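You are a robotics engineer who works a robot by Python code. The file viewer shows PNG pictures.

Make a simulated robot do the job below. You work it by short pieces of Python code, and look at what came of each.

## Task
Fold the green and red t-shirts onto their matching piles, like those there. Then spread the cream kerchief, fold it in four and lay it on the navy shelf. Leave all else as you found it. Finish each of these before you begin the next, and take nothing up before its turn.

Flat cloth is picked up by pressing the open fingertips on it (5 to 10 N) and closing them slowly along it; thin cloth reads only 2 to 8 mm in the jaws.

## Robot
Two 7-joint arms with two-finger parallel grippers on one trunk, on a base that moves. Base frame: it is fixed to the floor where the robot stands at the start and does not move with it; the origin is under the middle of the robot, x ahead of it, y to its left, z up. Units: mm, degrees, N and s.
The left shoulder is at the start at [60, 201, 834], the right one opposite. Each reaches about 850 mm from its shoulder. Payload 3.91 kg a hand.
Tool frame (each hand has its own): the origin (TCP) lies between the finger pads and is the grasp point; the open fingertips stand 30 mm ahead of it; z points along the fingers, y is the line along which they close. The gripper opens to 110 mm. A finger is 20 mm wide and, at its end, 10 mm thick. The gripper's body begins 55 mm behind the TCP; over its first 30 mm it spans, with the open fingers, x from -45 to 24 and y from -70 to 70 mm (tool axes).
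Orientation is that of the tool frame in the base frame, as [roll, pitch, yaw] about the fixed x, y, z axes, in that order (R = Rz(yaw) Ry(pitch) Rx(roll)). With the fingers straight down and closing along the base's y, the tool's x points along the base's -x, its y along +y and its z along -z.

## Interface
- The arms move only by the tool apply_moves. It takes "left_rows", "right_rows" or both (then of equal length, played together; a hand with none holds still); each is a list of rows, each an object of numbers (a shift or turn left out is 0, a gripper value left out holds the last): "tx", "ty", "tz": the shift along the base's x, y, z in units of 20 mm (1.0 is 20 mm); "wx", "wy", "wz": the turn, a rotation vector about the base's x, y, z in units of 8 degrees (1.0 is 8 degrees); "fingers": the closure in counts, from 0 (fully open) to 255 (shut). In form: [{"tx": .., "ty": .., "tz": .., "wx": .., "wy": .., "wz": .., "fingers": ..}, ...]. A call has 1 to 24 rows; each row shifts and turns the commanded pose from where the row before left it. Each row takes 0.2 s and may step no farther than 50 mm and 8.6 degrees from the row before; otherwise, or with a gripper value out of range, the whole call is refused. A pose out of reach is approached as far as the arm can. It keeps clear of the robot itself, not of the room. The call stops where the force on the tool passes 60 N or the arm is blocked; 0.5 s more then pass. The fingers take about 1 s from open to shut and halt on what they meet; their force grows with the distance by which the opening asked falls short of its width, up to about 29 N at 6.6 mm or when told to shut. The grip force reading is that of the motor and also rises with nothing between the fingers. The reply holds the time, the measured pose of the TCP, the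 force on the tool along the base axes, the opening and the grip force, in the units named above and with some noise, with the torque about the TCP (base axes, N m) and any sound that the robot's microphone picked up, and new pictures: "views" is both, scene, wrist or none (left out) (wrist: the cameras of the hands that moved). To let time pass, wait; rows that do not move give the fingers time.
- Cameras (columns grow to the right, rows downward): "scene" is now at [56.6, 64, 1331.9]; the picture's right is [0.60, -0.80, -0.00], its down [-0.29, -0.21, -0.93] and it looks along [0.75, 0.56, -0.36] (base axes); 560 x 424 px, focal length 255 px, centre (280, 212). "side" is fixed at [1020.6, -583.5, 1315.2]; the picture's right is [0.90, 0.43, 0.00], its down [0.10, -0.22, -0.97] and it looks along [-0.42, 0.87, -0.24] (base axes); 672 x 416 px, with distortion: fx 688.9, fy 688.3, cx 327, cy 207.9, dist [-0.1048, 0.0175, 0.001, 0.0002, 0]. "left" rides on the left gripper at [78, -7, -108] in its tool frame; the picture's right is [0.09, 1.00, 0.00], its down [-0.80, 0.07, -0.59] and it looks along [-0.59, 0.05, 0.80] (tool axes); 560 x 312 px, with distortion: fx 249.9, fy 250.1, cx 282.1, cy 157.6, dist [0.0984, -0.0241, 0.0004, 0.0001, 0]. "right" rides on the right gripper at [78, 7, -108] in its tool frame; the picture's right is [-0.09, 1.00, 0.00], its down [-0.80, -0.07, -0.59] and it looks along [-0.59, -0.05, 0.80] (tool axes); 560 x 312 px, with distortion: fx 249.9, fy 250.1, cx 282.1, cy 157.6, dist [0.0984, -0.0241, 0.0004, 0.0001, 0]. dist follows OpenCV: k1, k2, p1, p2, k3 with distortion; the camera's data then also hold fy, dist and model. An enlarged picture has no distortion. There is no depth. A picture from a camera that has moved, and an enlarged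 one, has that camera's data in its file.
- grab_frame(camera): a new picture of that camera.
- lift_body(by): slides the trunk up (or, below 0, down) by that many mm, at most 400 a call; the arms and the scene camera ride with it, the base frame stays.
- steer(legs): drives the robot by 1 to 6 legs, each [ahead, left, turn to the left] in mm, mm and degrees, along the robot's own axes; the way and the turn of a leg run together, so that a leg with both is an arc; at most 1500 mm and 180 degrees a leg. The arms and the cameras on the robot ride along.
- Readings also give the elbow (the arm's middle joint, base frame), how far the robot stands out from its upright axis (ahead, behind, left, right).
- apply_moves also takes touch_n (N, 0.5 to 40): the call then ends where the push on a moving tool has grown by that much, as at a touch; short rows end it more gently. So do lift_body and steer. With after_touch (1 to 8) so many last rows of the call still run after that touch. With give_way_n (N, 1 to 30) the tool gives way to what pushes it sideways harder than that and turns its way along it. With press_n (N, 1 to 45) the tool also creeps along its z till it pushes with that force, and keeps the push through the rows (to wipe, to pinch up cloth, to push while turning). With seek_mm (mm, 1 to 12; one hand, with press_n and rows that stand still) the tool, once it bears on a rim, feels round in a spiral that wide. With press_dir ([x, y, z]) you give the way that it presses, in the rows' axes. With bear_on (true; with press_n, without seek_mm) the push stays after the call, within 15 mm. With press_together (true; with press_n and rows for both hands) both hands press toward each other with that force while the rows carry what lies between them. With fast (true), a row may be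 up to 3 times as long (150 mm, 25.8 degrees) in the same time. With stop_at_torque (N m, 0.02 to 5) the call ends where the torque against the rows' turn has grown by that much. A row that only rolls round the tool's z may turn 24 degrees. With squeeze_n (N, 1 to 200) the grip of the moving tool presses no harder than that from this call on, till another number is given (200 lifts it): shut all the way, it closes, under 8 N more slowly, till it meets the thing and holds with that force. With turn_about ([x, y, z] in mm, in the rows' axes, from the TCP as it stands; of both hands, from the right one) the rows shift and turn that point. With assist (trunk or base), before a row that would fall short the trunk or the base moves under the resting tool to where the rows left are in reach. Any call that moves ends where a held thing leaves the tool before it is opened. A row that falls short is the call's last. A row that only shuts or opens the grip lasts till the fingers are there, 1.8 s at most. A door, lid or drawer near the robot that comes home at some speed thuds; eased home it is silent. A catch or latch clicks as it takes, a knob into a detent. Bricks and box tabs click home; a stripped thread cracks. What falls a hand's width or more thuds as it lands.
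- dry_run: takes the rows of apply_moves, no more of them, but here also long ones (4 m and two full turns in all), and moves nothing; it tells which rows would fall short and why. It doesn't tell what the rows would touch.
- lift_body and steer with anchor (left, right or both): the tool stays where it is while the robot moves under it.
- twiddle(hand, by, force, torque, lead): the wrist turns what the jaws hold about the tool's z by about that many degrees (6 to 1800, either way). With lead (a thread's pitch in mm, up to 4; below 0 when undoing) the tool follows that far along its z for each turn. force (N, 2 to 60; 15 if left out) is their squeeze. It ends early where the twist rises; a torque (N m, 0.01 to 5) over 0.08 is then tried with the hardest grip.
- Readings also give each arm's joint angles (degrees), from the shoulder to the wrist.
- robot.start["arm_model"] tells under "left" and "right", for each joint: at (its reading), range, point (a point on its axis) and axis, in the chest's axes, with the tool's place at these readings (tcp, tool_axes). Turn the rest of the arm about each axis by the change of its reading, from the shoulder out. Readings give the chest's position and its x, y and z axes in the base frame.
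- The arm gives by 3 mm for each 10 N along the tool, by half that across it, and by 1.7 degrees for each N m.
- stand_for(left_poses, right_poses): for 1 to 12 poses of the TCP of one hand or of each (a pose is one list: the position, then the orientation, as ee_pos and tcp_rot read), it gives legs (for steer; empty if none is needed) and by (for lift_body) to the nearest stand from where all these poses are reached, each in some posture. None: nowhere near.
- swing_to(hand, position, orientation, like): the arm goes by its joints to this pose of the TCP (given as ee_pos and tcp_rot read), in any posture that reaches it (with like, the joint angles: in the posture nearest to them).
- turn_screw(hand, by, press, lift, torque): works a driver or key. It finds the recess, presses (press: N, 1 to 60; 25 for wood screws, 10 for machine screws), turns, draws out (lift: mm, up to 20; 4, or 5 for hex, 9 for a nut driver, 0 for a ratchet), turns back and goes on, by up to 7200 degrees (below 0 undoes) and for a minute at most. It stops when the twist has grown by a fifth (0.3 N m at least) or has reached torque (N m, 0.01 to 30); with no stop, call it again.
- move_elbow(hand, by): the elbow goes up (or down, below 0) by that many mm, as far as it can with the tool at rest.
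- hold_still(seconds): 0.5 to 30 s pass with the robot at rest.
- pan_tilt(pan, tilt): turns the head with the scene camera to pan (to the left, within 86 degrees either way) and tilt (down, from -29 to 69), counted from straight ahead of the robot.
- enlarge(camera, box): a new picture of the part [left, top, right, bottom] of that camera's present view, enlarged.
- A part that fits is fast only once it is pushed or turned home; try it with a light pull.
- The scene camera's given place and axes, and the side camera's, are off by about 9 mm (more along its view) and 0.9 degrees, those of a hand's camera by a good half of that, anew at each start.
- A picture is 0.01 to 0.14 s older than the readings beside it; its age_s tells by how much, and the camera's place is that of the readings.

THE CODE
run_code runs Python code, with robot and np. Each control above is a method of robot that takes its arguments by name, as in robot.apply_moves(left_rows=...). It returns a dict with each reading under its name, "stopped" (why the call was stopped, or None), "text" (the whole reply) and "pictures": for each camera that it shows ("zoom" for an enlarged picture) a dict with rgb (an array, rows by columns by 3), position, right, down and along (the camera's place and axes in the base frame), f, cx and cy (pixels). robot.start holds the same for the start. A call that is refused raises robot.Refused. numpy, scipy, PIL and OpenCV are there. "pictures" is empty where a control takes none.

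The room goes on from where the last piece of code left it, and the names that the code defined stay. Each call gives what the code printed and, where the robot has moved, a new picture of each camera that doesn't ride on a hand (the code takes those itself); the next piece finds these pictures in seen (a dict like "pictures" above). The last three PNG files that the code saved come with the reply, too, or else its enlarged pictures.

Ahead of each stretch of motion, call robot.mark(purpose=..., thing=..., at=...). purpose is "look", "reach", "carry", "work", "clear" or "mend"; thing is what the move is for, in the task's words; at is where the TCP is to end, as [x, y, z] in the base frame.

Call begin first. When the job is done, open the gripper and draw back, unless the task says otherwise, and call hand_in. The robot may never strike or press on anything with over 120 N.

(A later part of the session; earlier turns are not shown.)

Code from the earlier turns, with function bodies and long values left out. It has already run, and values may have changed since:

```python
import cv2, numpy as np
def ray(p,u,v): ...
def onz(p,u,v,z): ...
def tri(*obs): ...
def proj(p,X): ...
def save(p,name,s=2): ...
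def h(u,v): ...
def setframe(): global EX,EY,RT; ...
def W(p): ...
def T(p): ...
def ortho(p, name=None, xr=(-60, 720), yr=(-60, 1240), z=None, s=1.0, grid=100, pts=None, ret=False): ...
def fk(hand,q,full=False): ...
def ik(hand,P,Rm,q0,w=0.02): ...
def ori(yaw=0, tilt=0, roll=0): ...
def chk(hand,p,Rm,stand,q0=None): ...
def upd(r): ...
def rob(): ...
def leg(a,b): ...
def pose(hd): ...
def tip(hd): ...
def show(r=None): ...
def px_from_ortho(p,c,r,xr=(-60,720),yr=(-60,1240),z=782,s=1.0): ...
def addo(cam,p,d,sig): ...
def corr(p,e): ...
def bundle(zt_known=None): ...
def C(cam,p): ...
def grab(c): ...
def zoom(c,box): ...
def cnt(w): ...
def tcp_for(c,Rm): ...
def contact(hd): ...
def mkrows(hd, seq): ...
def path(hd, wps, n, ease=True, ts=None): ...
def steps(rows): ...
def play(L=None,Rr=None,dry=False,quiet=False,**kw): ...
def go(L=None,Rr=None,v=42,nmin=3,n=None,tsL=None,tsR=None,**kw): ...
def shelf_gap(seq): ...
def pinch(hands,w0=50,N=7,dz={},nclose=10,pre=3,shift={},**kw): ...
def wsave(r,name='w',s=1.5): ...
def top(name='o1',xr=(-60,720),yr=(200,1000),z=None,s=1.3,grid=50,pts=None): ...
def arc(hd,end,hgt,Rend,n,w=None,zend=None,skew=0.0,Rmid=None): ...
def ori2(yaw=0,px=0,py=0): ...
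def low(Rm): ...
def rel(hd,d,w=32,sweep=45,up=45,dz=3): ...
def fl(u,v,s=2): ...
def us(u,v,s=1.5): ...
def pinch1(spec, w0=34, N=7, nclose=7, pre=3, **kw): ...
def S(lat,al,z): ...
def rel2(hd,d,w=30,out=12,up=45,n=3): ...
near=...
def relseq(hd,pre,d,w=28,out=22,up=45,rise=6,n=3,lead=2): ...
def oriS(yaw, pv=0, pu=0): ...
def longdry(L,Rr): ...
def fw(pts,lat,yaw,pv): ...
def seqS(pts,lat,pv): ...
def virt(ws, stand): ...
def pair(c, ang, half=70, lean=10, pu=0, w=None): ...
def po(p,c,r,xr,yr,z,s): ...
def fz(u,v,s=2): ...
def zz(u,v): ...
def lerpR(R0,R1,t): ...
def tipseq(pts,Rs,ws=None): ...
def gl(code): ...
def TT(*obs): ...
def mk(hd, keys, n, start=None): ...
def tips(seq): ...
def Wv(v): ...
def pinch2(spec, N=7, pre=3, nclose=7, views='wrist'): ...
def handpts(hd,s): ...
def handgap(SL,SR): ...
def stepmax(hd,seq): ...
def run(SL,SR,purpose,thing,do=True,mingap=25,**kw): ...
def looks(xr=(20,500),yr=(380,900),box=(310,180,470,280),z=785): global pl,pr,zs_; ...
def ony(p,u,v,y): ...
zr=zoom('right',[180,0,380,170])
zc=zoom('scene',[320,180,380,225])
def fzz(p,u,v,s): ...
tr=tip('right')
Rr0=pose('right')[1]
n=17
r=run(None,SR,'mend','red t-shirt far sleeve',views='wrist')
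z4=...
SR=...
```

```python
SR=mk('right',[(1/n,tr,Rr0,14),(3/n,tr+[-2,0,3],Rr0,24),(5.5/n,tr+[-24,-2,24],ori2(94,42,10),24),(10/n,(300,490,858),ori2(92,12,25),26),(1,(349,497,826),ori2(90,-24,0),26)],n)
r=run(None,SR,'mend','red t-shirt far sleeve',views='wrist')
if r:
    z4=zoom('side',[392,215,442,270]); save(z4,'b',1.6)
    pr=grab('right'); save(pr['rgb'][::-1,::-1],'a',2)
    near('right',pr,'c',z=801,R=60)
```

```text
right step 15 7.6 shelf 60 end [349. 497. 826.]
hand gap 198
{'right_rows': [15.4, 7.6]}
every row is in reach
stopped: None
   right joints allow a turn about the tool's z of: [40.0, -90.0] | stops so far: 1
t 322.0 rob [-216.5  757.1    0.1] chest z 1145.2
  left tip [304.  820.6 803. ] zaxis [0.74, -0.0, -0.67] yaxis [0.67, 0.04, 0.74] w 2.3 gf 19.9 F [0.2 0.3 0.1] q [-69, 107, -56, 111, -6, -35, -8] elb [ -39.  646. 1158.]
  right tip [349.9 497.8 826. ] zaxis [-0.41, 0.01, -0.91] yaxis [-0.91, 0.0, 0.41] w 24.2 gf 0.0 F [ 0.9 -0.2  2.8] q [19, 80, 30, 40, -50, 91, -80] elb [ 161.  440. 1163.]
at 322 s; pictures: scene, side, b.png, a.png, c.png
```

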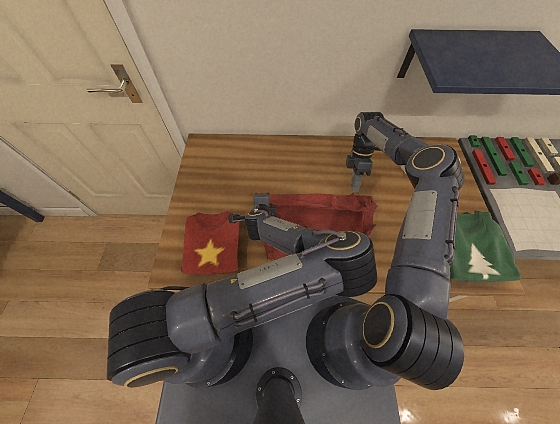

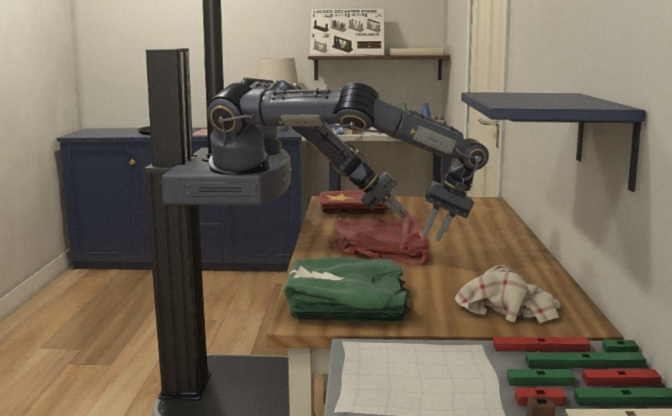

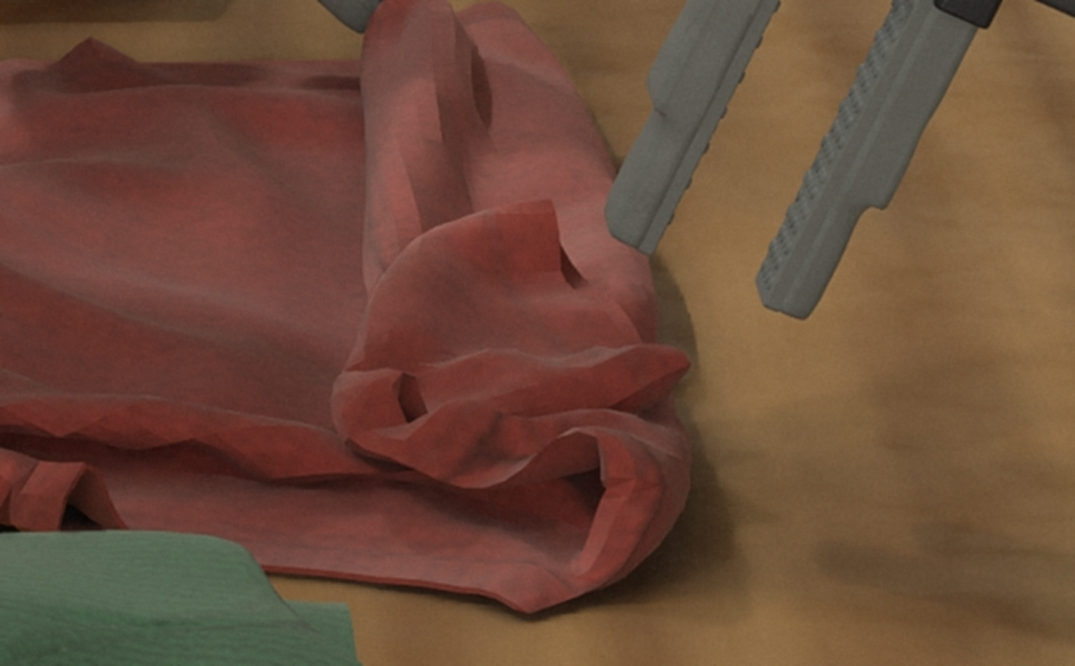

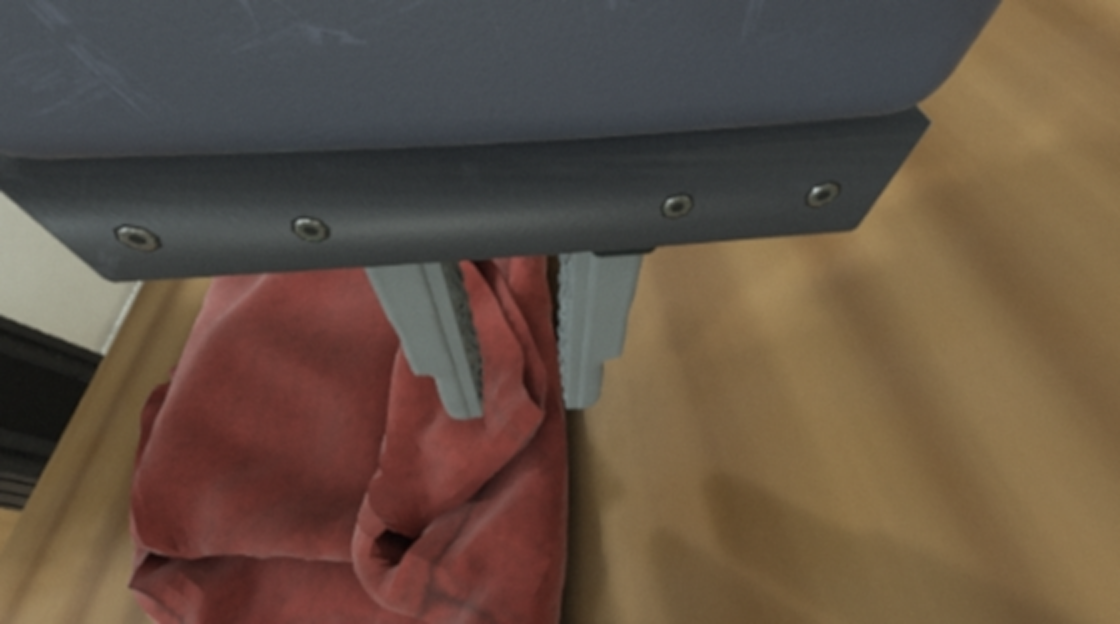

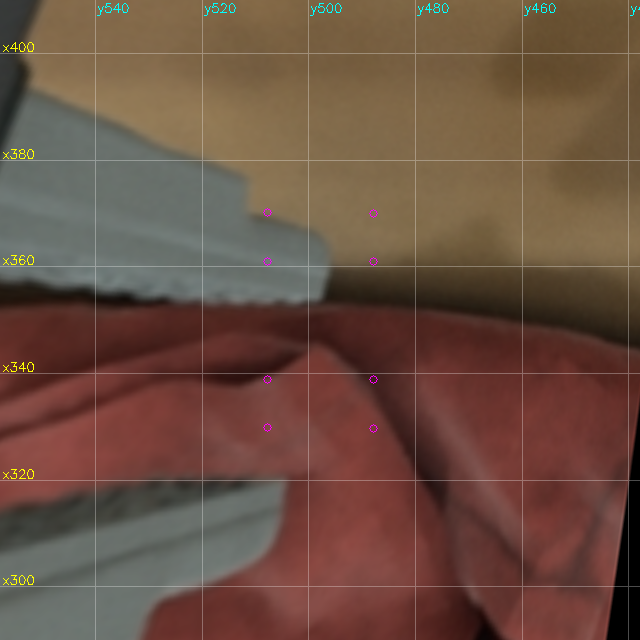

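```python
Rs_=ori2(90,-24,0)
SR=mk('right',[(0.55,(343,498,806),Rs_,None),(1,(329,498,806),Rs_,None)],5)
SR+=[(SR[-1][0],Rs_,w) for w in (16,8,0,0,0)]
r=run(None,SR,'mend','red t-shirt far sleeve')
if r:
    z4=zoom('side',[392,215,442,270]); save(z4,'b',1.6)
    pr=grab('right'); save(pr['rgb'][::-1,::-1],'a',2)
```

```text
right step 11 0.2 shelf 113 end [329. 498. 806.]
hand gap 223
{'right_rows': [10.8, 0.2]}
every row is in reach
stopped: None
   right joints allow a turn about the tool's z of: [30.0, -100.0] | stops so far: 1
t 330.7 rob [-216.5  757.1    0.1] chest z 1145.2
  left tip [304.1 820.5 802.9] zaxis [0.74, -0.0, -0.67] yaxis [0.67, 0.04, 0.74] w 2.3 gf 19.5 F [0.4 0.5 0.1] q [-69, 107, -56, 111, -6, -35, -8] elb [ -39.  646. 1158.]
  right tip [329.  497.2 805.1] zaxis [-0.4, -0.01, -0.92] yaxis [-0.92, -0.0, 0.4] w 2.6 gf 16.5 F [ 1.1 -0.5  2.6] q [21, 79, 29, 49, -51, 85, -76] elb [ 155.  425. 1167.]
at 331 s; pictures: scene, side, b.png, a.png
```

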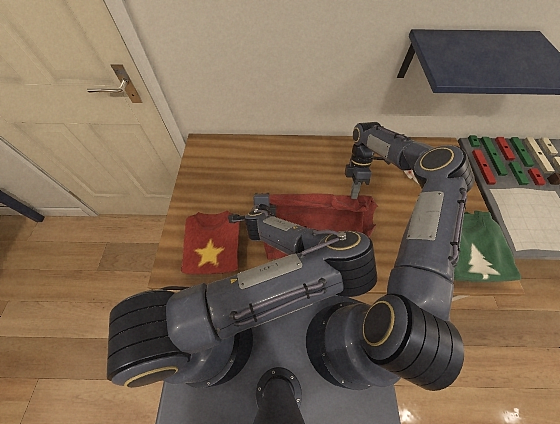

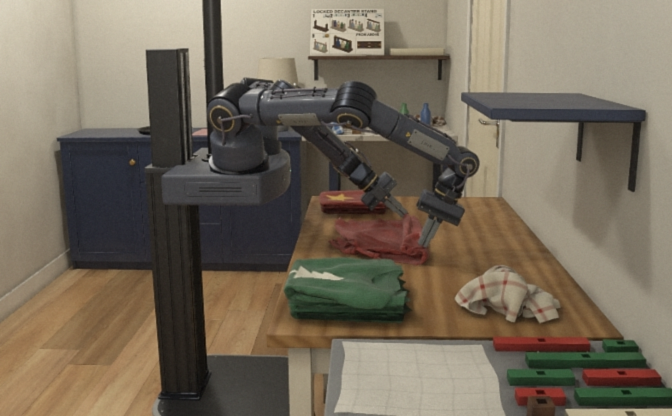

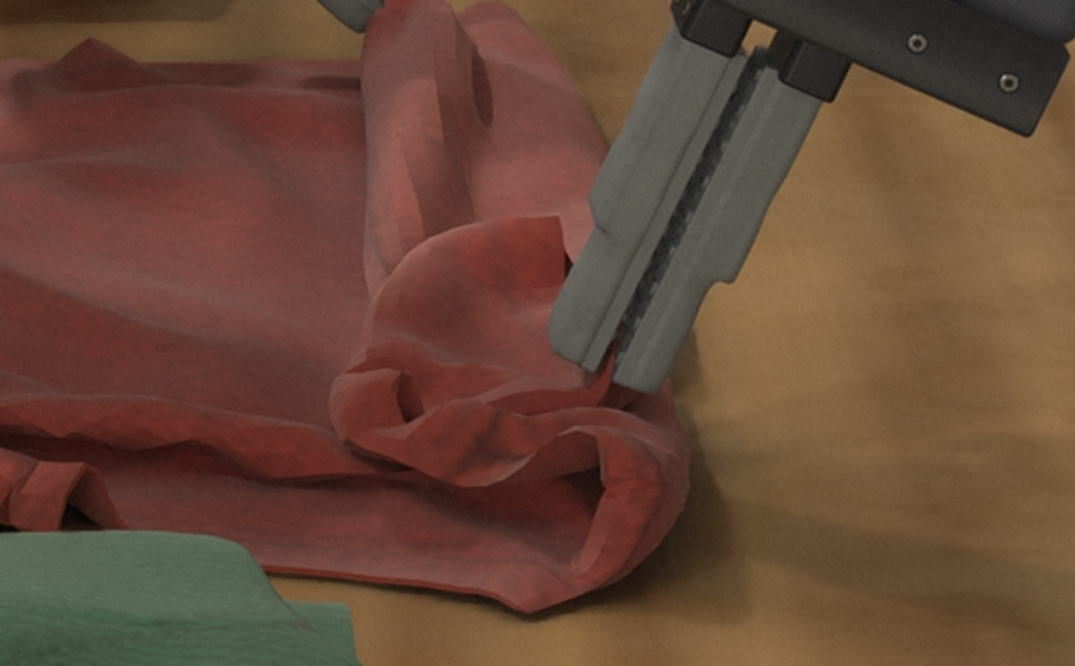

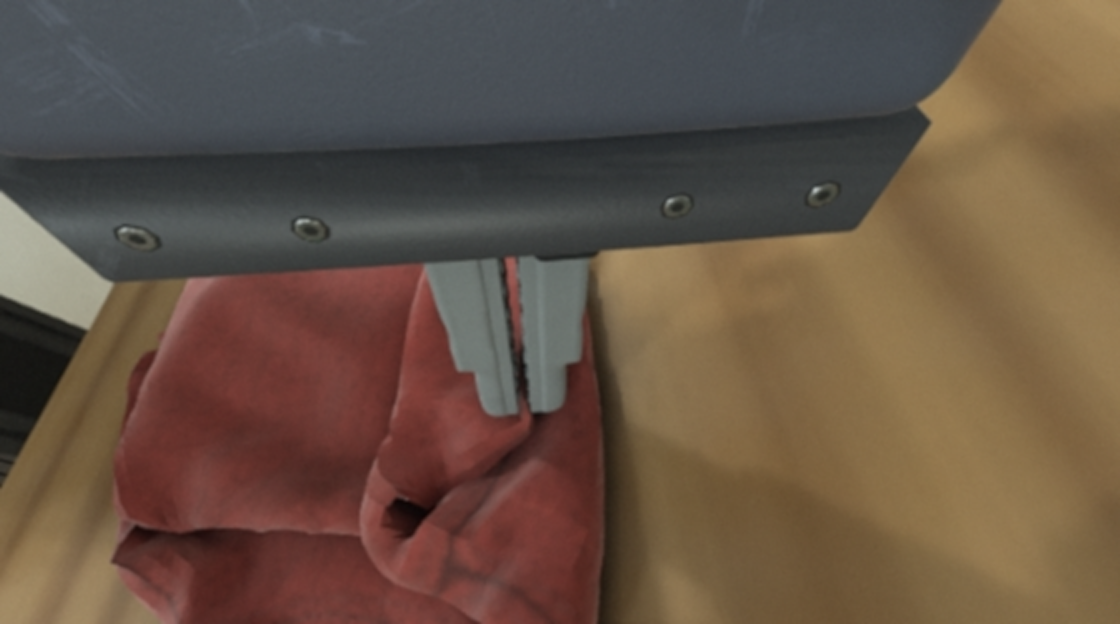

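```python
n=13
SR=mk('right',[(0.2,(324,496,835),ori2(90,-20,3),None),(0.48,(297,492,870),ori2(92,-8,10),None),(0.78,(248,488,845),ori2(95,6,18),None),(1,(224,488,808),ori2(97,14,22),None)],n)
r=run(None,SR,'work','red t-shirt far sleeve')
if r: looks()
```

```text
right step 21 4.4 shelf 53 end [224. 488. 808.]
hand gap 225
{'right_rows': [20.8, 4.4]}
every row is in reach
stopped: None
   right joints allow a turn about the tool's z of: [310.0, -100.0] | stops so far: 1
t 334.0 rob [-216.5  757.1    0.1] chest z 1146.7
  left tip [304.1 820.5 802.9] zaxis [0.74, -0.0, -0.67] yaxis [0.67, 0.04, 0.74] w 2.3 gf 19.4 F [0.5 0.6 0.2] q [-68, 107, -56, 111, -6, -35, -8] elb [ -37.  646. 1158.]
  right tip [223.6 488.7 808.7] zaxis [0.22, 0.38, -0.9] yaxis [-0.95, -0.11, -0.28] w 2.3 gf 28.6 F [-0.8  1.2 -0.2] q [61, 58, 40, 108, -63, 25, -82] elb [ -15.  263. 1232.]
at 334 s; pictures: scene, side, b.png, a.png, c.png
```

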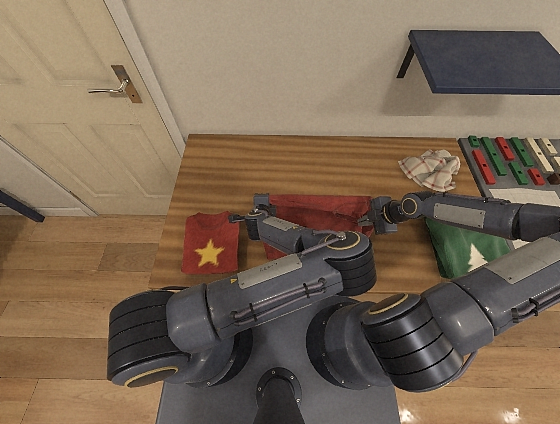

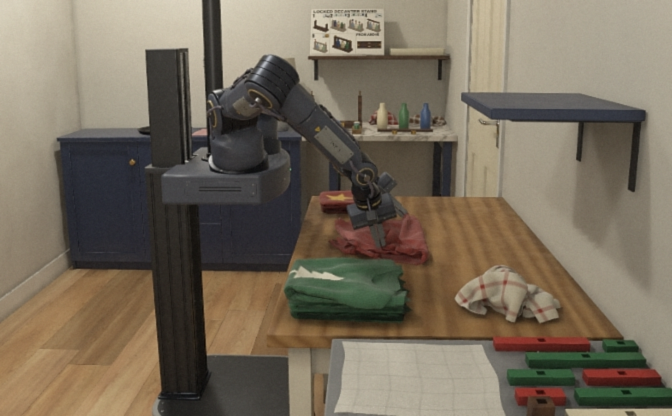

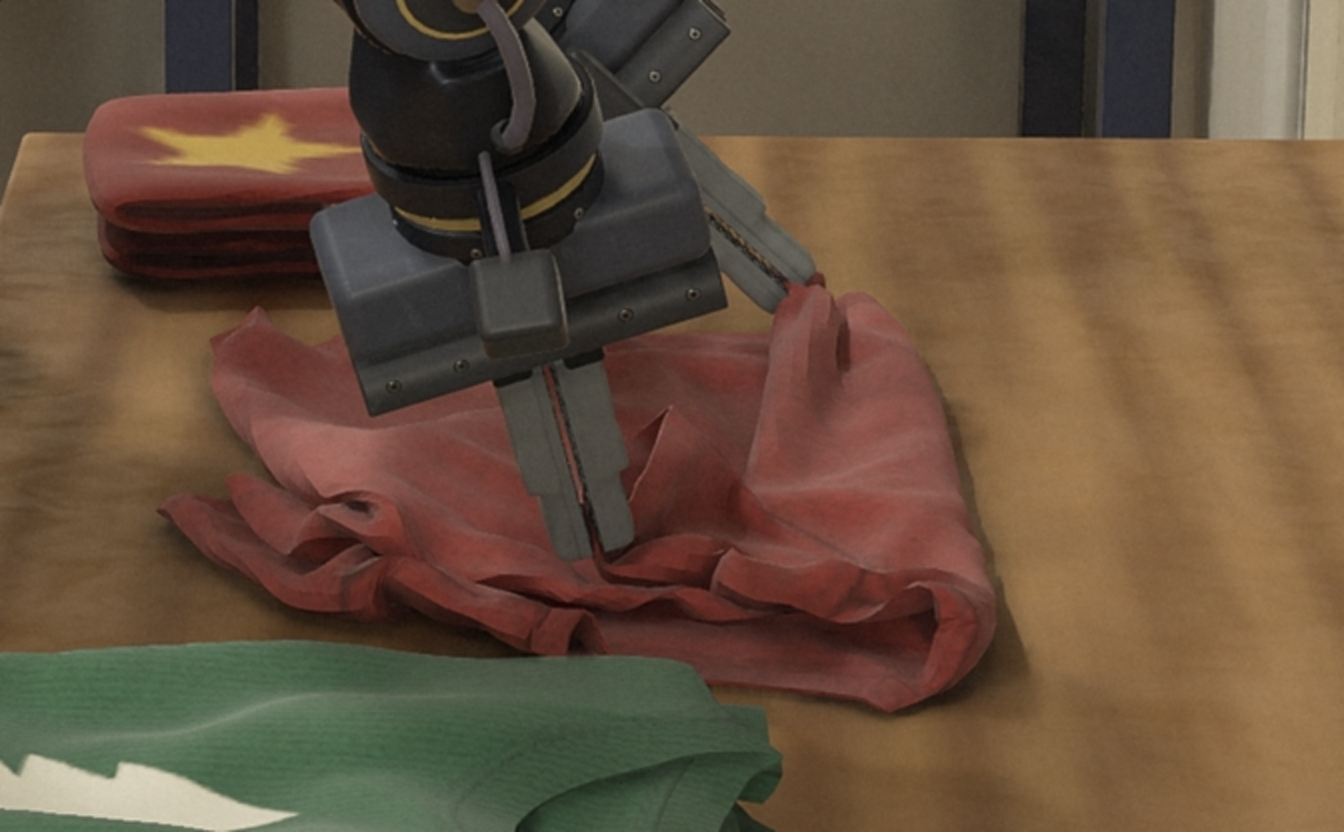

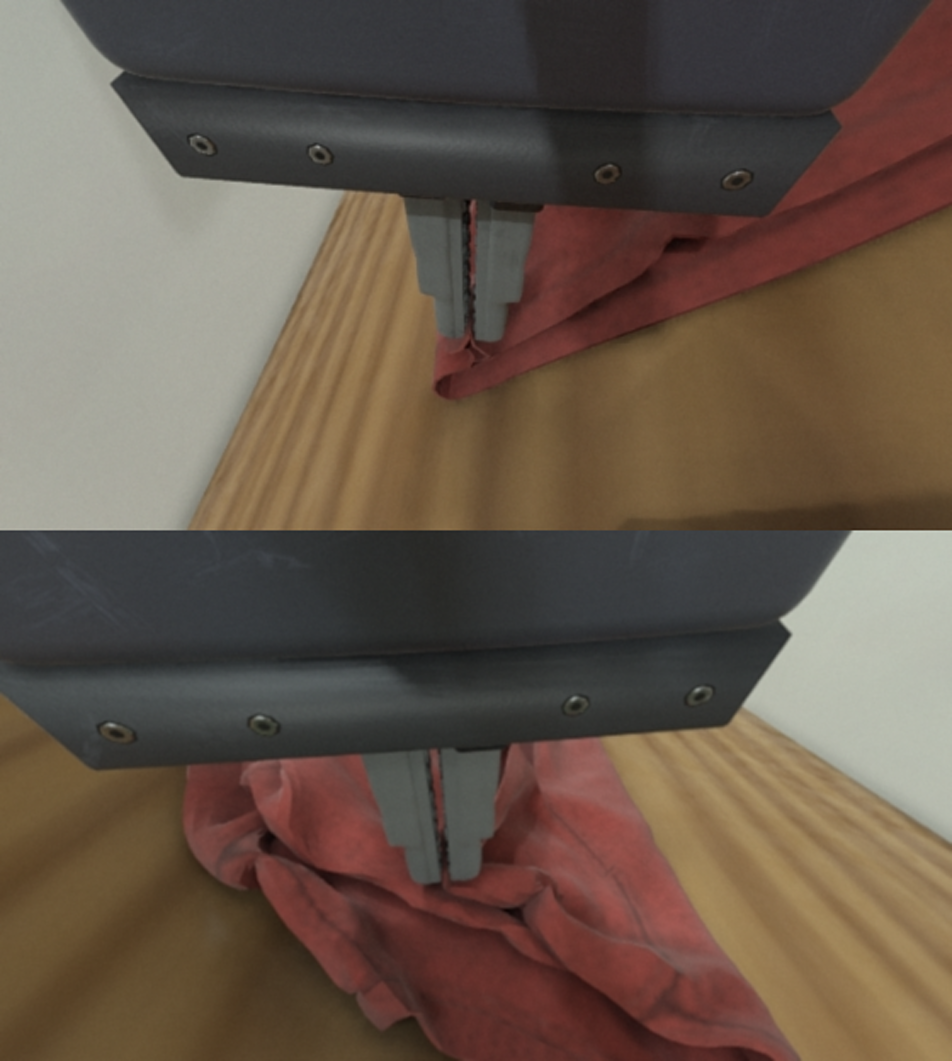

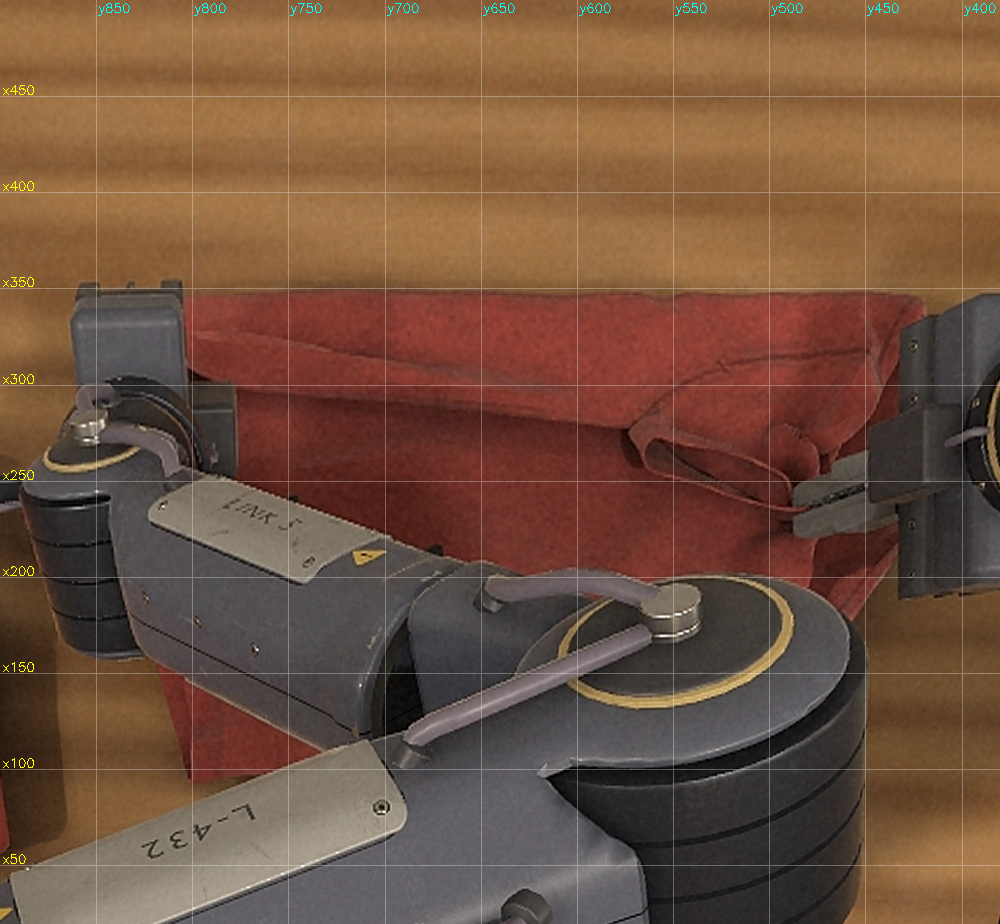

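```python
tl=tip('left'); Rl=pose('left')[1]; tr=tip('right'); Rr0=pose('right')[1]
n=12
SL=mk('left',[(3/n,(297,822,805),Rl,2.3),(4/n,(296,822,805),Rl,10),(6/n,(292,822,807),Rl,18),(9/n,(262,822,812),ori2(-88,44,0),20),(1,(225,818,845),ori2(-88,30,0),22)],n)
SR=mk('right',[(3/n,(204,490,803),ori2(96,16,22),2.3),(4/n,(203,490,803),ori2(96,16,22),10),(6/n,(197,490,805),ori2(96,16,22),22),(9/n,(172,492,820),ori2(95,12,20),24),(1,(140,520,850),ori2(95,4,12),26)],n)
for S_ in (SL,SR):
    for i in range(3): S_[i]=(S_[i][0],S_[i][1],None)
r=run(SL,SR,'clear','red t-shirt far side')
if r:
    robot.mark(purpose='reach',thing='red t-shirt near side',at=W(pose('right')[0]).tolist())
    r=upd(robot.lift_body(by=-160,anchor='both')); show(r)
    looks()
```

```text
left step 22 4.7 shelf 469 end [225. 818. 845.]
right step 23 3.8 shelf 215 end [140. 520. 850.]
hand gap 194
{'left_rows': [21.5, 4.7], 'right_rows': [23.2, 3.8]}
every row is in reach
stopped: None
   left joints allow a turn about the tool's z of: [60.0, -360.0] | right joints allow a turn about the tool's z of: [350.0, -120.0] | stops so far: 1
t 337.2 rob [-216.5  757.1    0.1] chest z 1145.3
  left tip [225.1 818.1 844.4] zaxis [0.5, 0.0, -0.86] yaxis [0.86, 0.03, 0.5] w 21.3 gf 0.0 F [ 0.1  0.1 -0.1] q [-66, 80, -49, 122, -32, -23, -8] elb [ -22.  697. 1306.]
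  right tip [139.8 519.9 850.1] zaxis [0.06, 0.2, -0.98] yaxis [-0.99, -0.09, -0.08] w 25.5 gf 0.0 F [-0.4  0.3  0.6] q [44, 41, 28, 126, -70, 26, -53] elb [   6.  327. 1330.]
stopped: None
   right hand out of reach, approached as far as the arm can: row 1 | stops so far: 1
t 340.9 rob [-216.5  757.1    0.1] chest z 1035.2
  left tip [224.8 817.9 846.2] zaxis [0.5, 0.0, -0.86] yaxis [0.86, 0.03, 0.5] w 21.3 gf 0.0 F [ 0.4  0.2 -0.2] q [-66, 50, -45, 125, -29, -1, -28] elb [ -51.  814. 1320.]
  right tip [139.7 519.5 851.5] zaxis [0.07, 0.21, -0.98] yaxis [-0.99, -0.09, -0.09] w 25.5 gf 0.0 F [-0.6  0.5  0.2] q [56, 24, 50, 126, -42, 40, -72] elb [ -77.  346. 1286.]
at 341 s; pictures: scene, side, b.png, a.png, c.png
```

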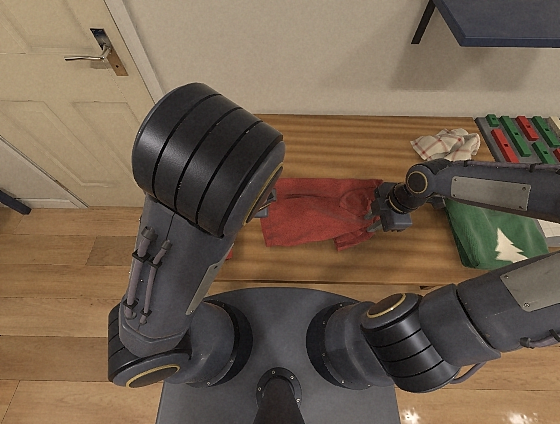

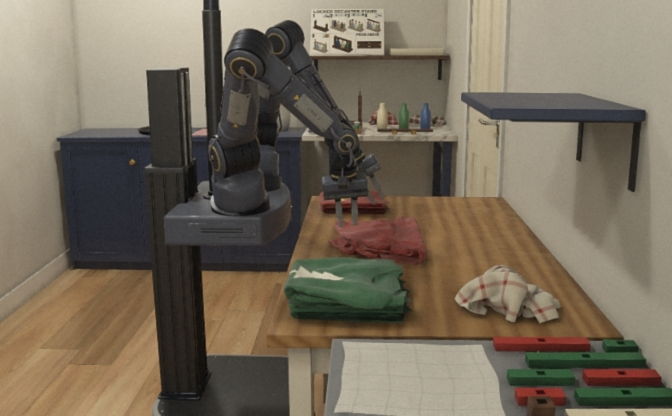

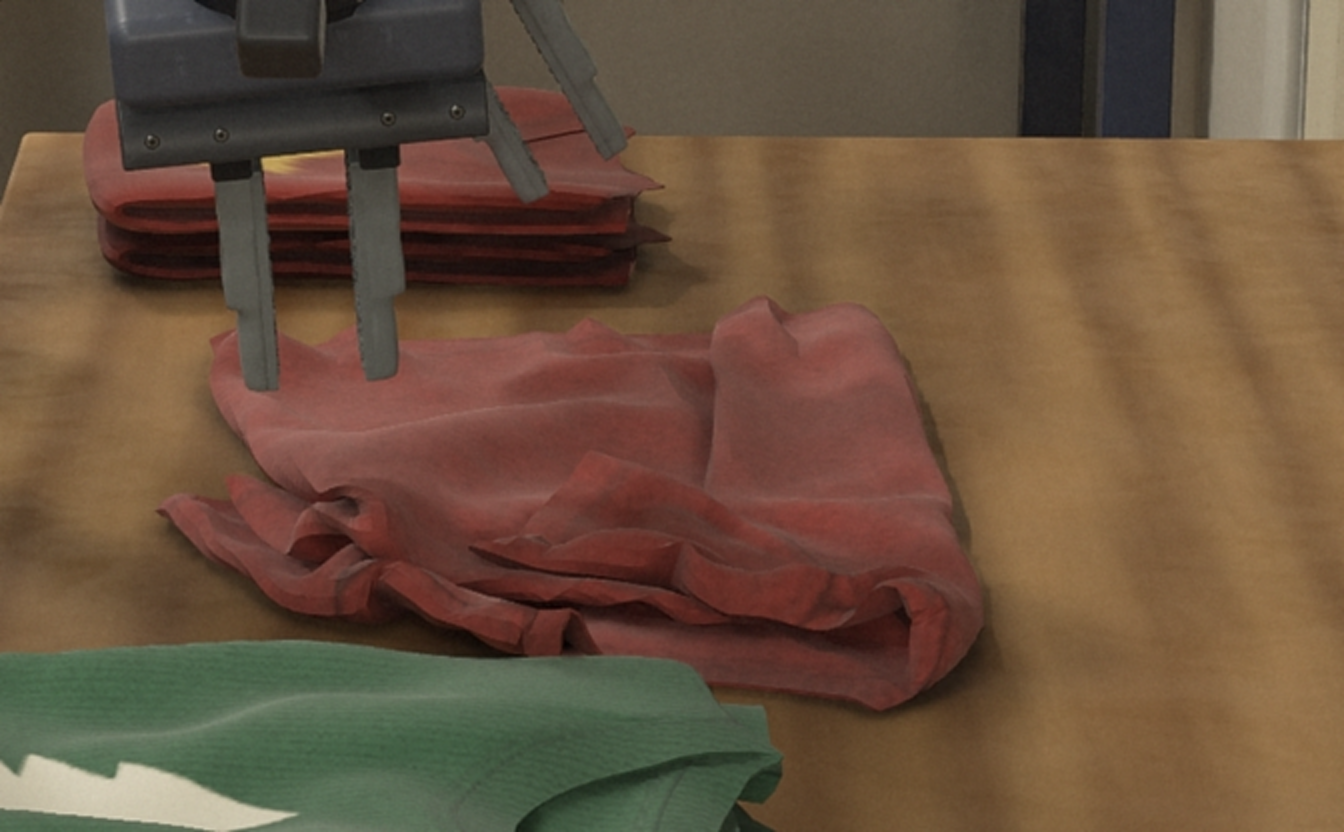

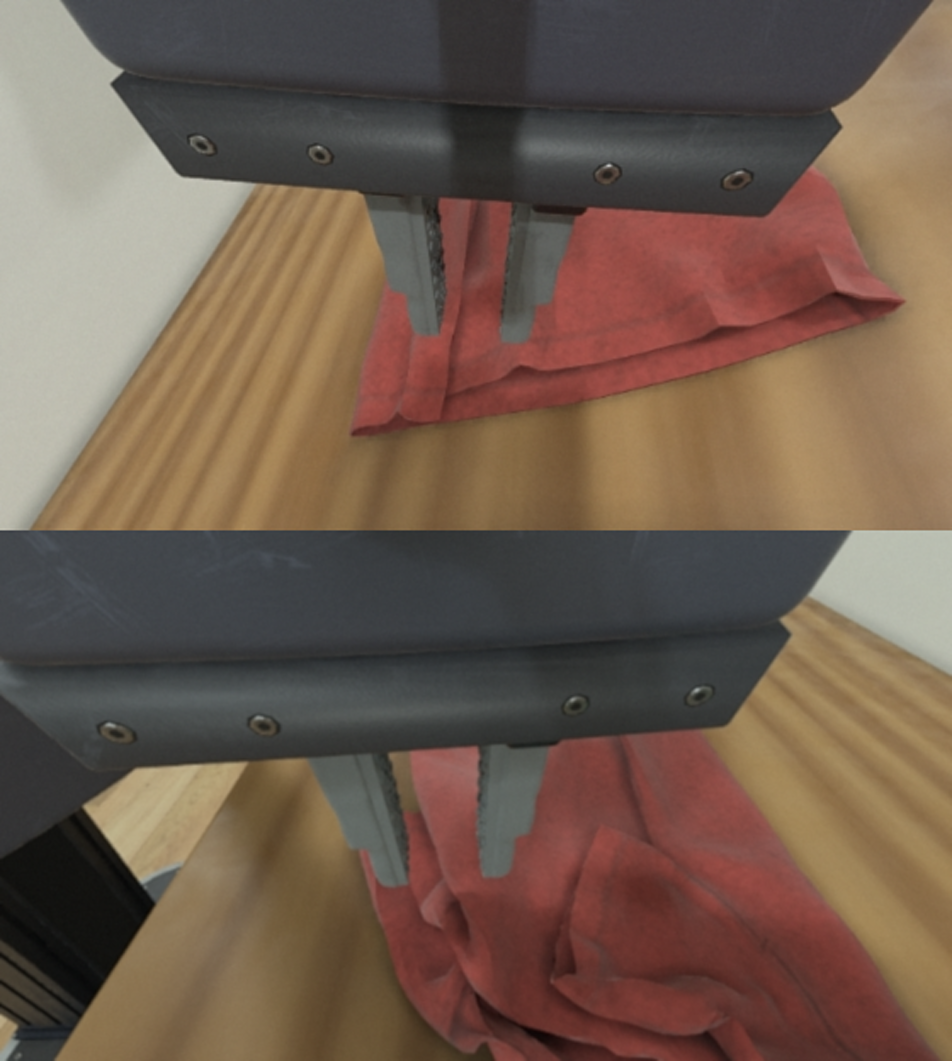

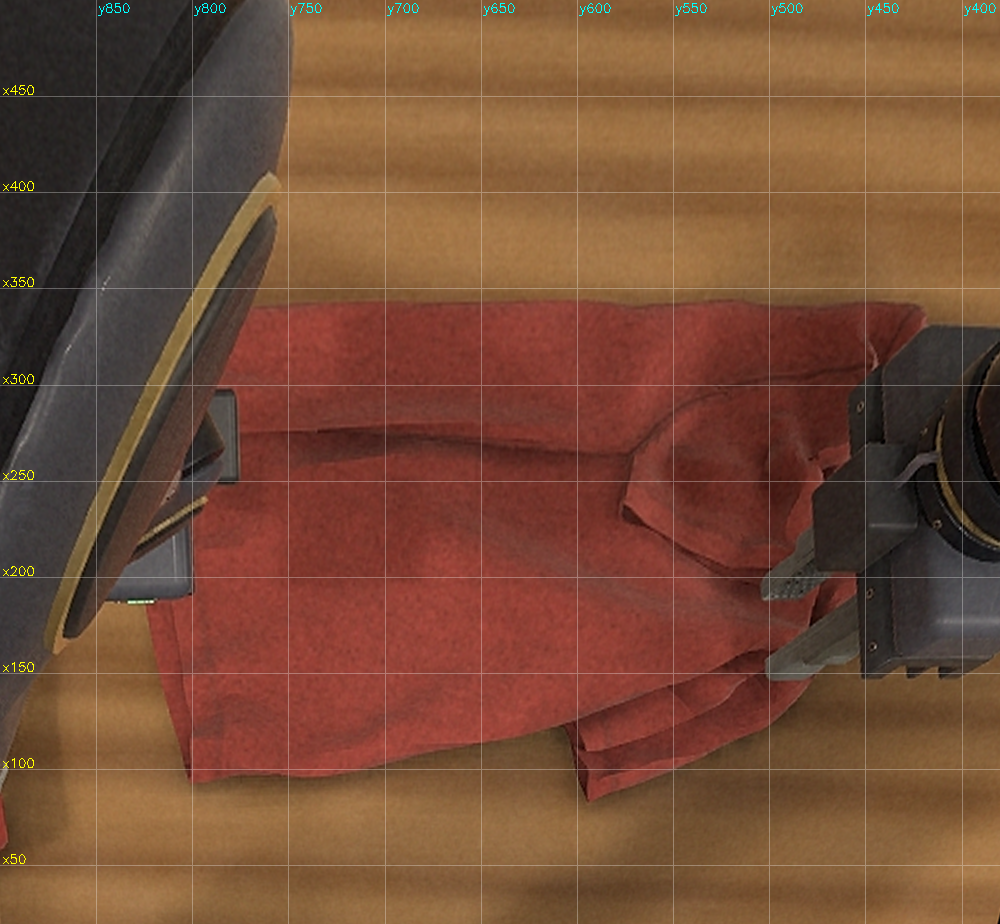

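```python
n=12
SL=mk('left',[(0.6,(135,795,838),ori2(-87,6,0),22),(1,(107,787,815),ori2(-86,0,0),22)],n)
SR=mk('right',[(0.6,(105,562,842),ori2(42,0,4),24),(1,(93,577,818),ori2(18,0,0),24)],n)
r=run(SL,SR,'reach','red t-shirt near side')
if r:
    pl=grab('left'); pr=grab('right')
    near('left',pl,'a',z=786,R=60); near('right',pr,'b',z=788,R=60)
    save(np.vstack([pl['rgb'][::-1,::-1],pr['rgb'][::-1,::-1]]),'c',1.7)
```

```text
left step 16 3.4 shelf 445 end [107. 787. 815.]
right step 11 7.6 shelf 237 end [ 93. 577. 818.]
hand gap 65
{'left_rows': [15.8, 3.4], 'right_rows': [10.6, 7.6]}
every row is in reach
stopped: None
   left joints allow a turn about the tool's z of: [170.0, -280.0] | right joints allow a turn about the tool's z of: [240.0, -230.0] | stops so far: 1
t 343.7 rob [-216.5  757.1    0.1] chest z 1035.0
  left tip [106.9 787.7 815.2] zaxis [0.0, 0.0, -1.0] yaxis [1.0, 0.07, 0.0] w 21.3 gf 0.0 F [-0.3 -0.5 -0.1] q [-44, 42, -13, 122, -16, 29, -38] elb [   5.  899. 1325.]
  right tip [ 92.8 576.8 818.1] zaxis [-0.0, -0.0, -1.0] yaxis [-0.31, 0.95, -0.0] w 25.5 gf 0.1 F [-0.4 -0.3  0.3] q [15, 27, 23, 135, -57, 36, 40] elb [  -7.  420. 1305.]
at 344 s; pictures: scene, side, a.png, b.png, c.png
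```

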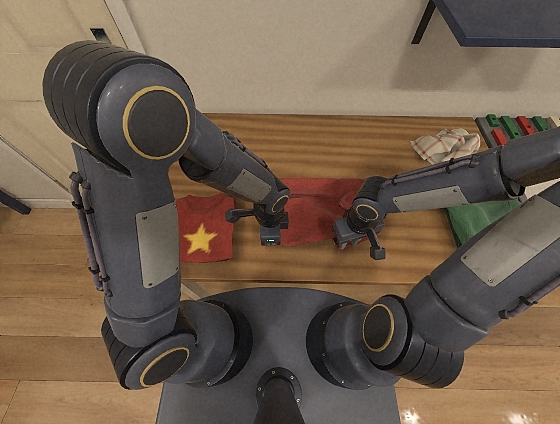

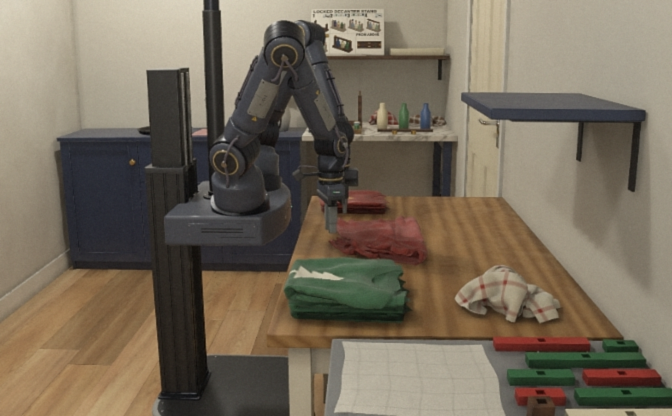

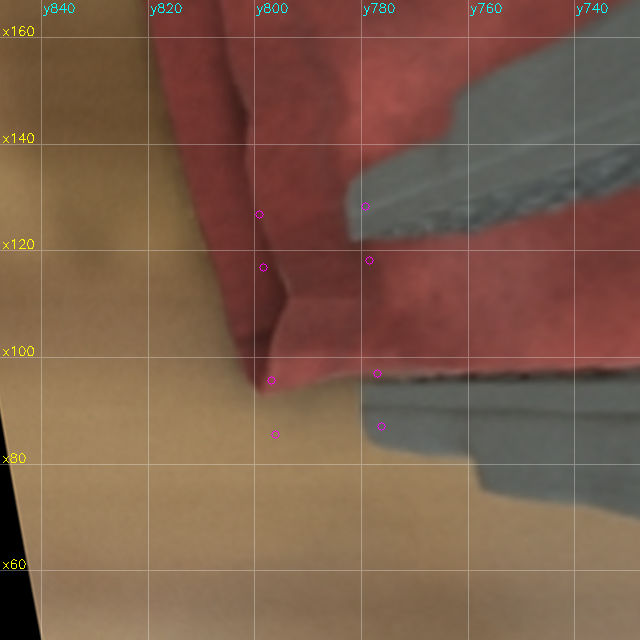

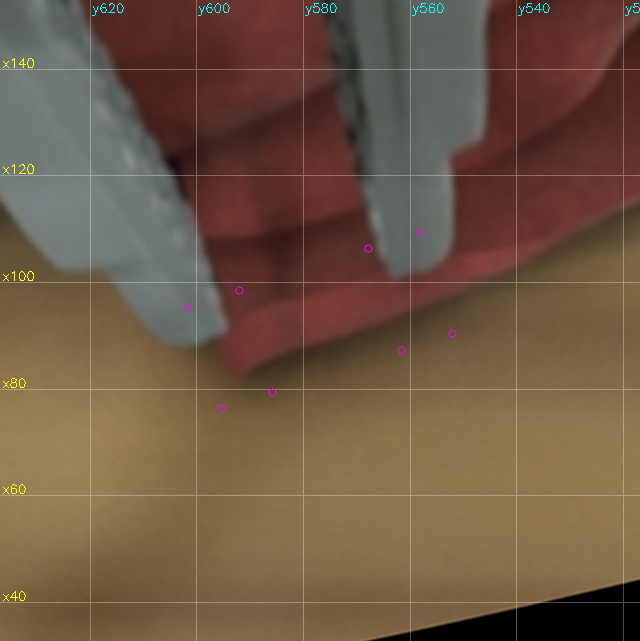

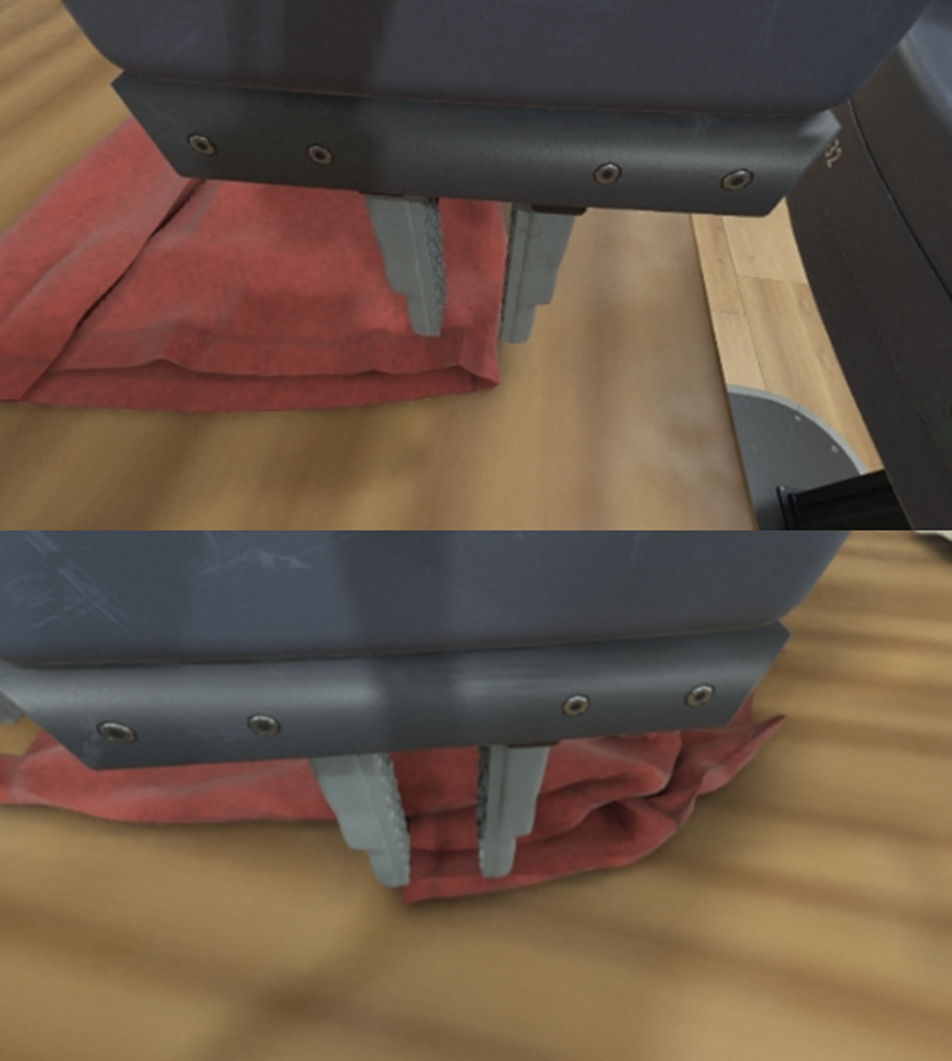

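```python
n=4
SL=mk('left',[(1,(109,786,786),ori2(-86,0,0),None)],n)
SR=mk('right',[(1,(94,579.5,786),ori2(18,0,0),None)],n)
r=run(SL,SR,'reach','red t-shirt near side')
if r:
    r=pinch2({'left':(9,0.5),'right':(3,-10)},N=6.5)
    looks()
```

```text
left step 10 0.0 shelf 446 end [109. 786. 786.]
right step 11 0.0 shelf 315 end [ 94. 580. 786.]
hand gap 63
{'left_rows': [10.1, 0.0], 'right_rows': [11.1, 0.0]}
every row is in reach
stopped: None
   left joints allow a turn about the tool's z of: [180.0, -280.0] | right joints allow a turn about the tool's z of: [250.0, -230.0] | stops so far: 1
t 346.1 rob [-216.5  757.1    0.1] chest z 1035.0
  left tip [109.5 785.4 786. ] zaxis [0.0, 0.0, -1.0] yaxis [1.0, 0.07, 0.0] w 21.3 gf 0.0 F [-0.2 -0.6  0. ] q [-43, 48, -14, 122, -17, 24, -37] elb [  25.  880. 1308.]
  right tip [ 93.9 579.8 785.7] zaxis [-0.0, 0.0, -1.0] yaxis [-0.31, 0.95, 0.01] w 24.4 gf 0.1 F [-0.4 -0.4  0.4] q [12, 34, 17, 135, -67, 32, 48] elb [  29.  427. 1286.]
stopped: None
   left joints allow a turn about the tool's z of: [180.0, -280.0] | right joints allow a turn about the tool's z of: [250.0, -230.0] | stops so far: 1
t 348.7 rob [-216.5  757.1    0.1] chest z 1035.1
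  left tip [118.  786.  782.4] zaxis [-0.0, -0.0, -1.0] yaxis [1.0, 0.07, -0.0] w 2.3 gf 28.8 F [-1.8 -1.2  6.3] q [-42, 49, -13, 120, -17, 24, -38] elb [  33.  881. 1303.]
  right tip [ 96.5 570.4 782.3] zaxis [-0.0, 0.01, -1.0] yaxis [-0.31, 0.95, 0.01] w 2.3 gf 28.7 F [-1.   1.4  6. ] q [14, 34, 16, 134, -68, 31, 46] elb [  28.  422. 1284.]
at 349 s; pictures: scene, side, b.png, a.png, c.png
```

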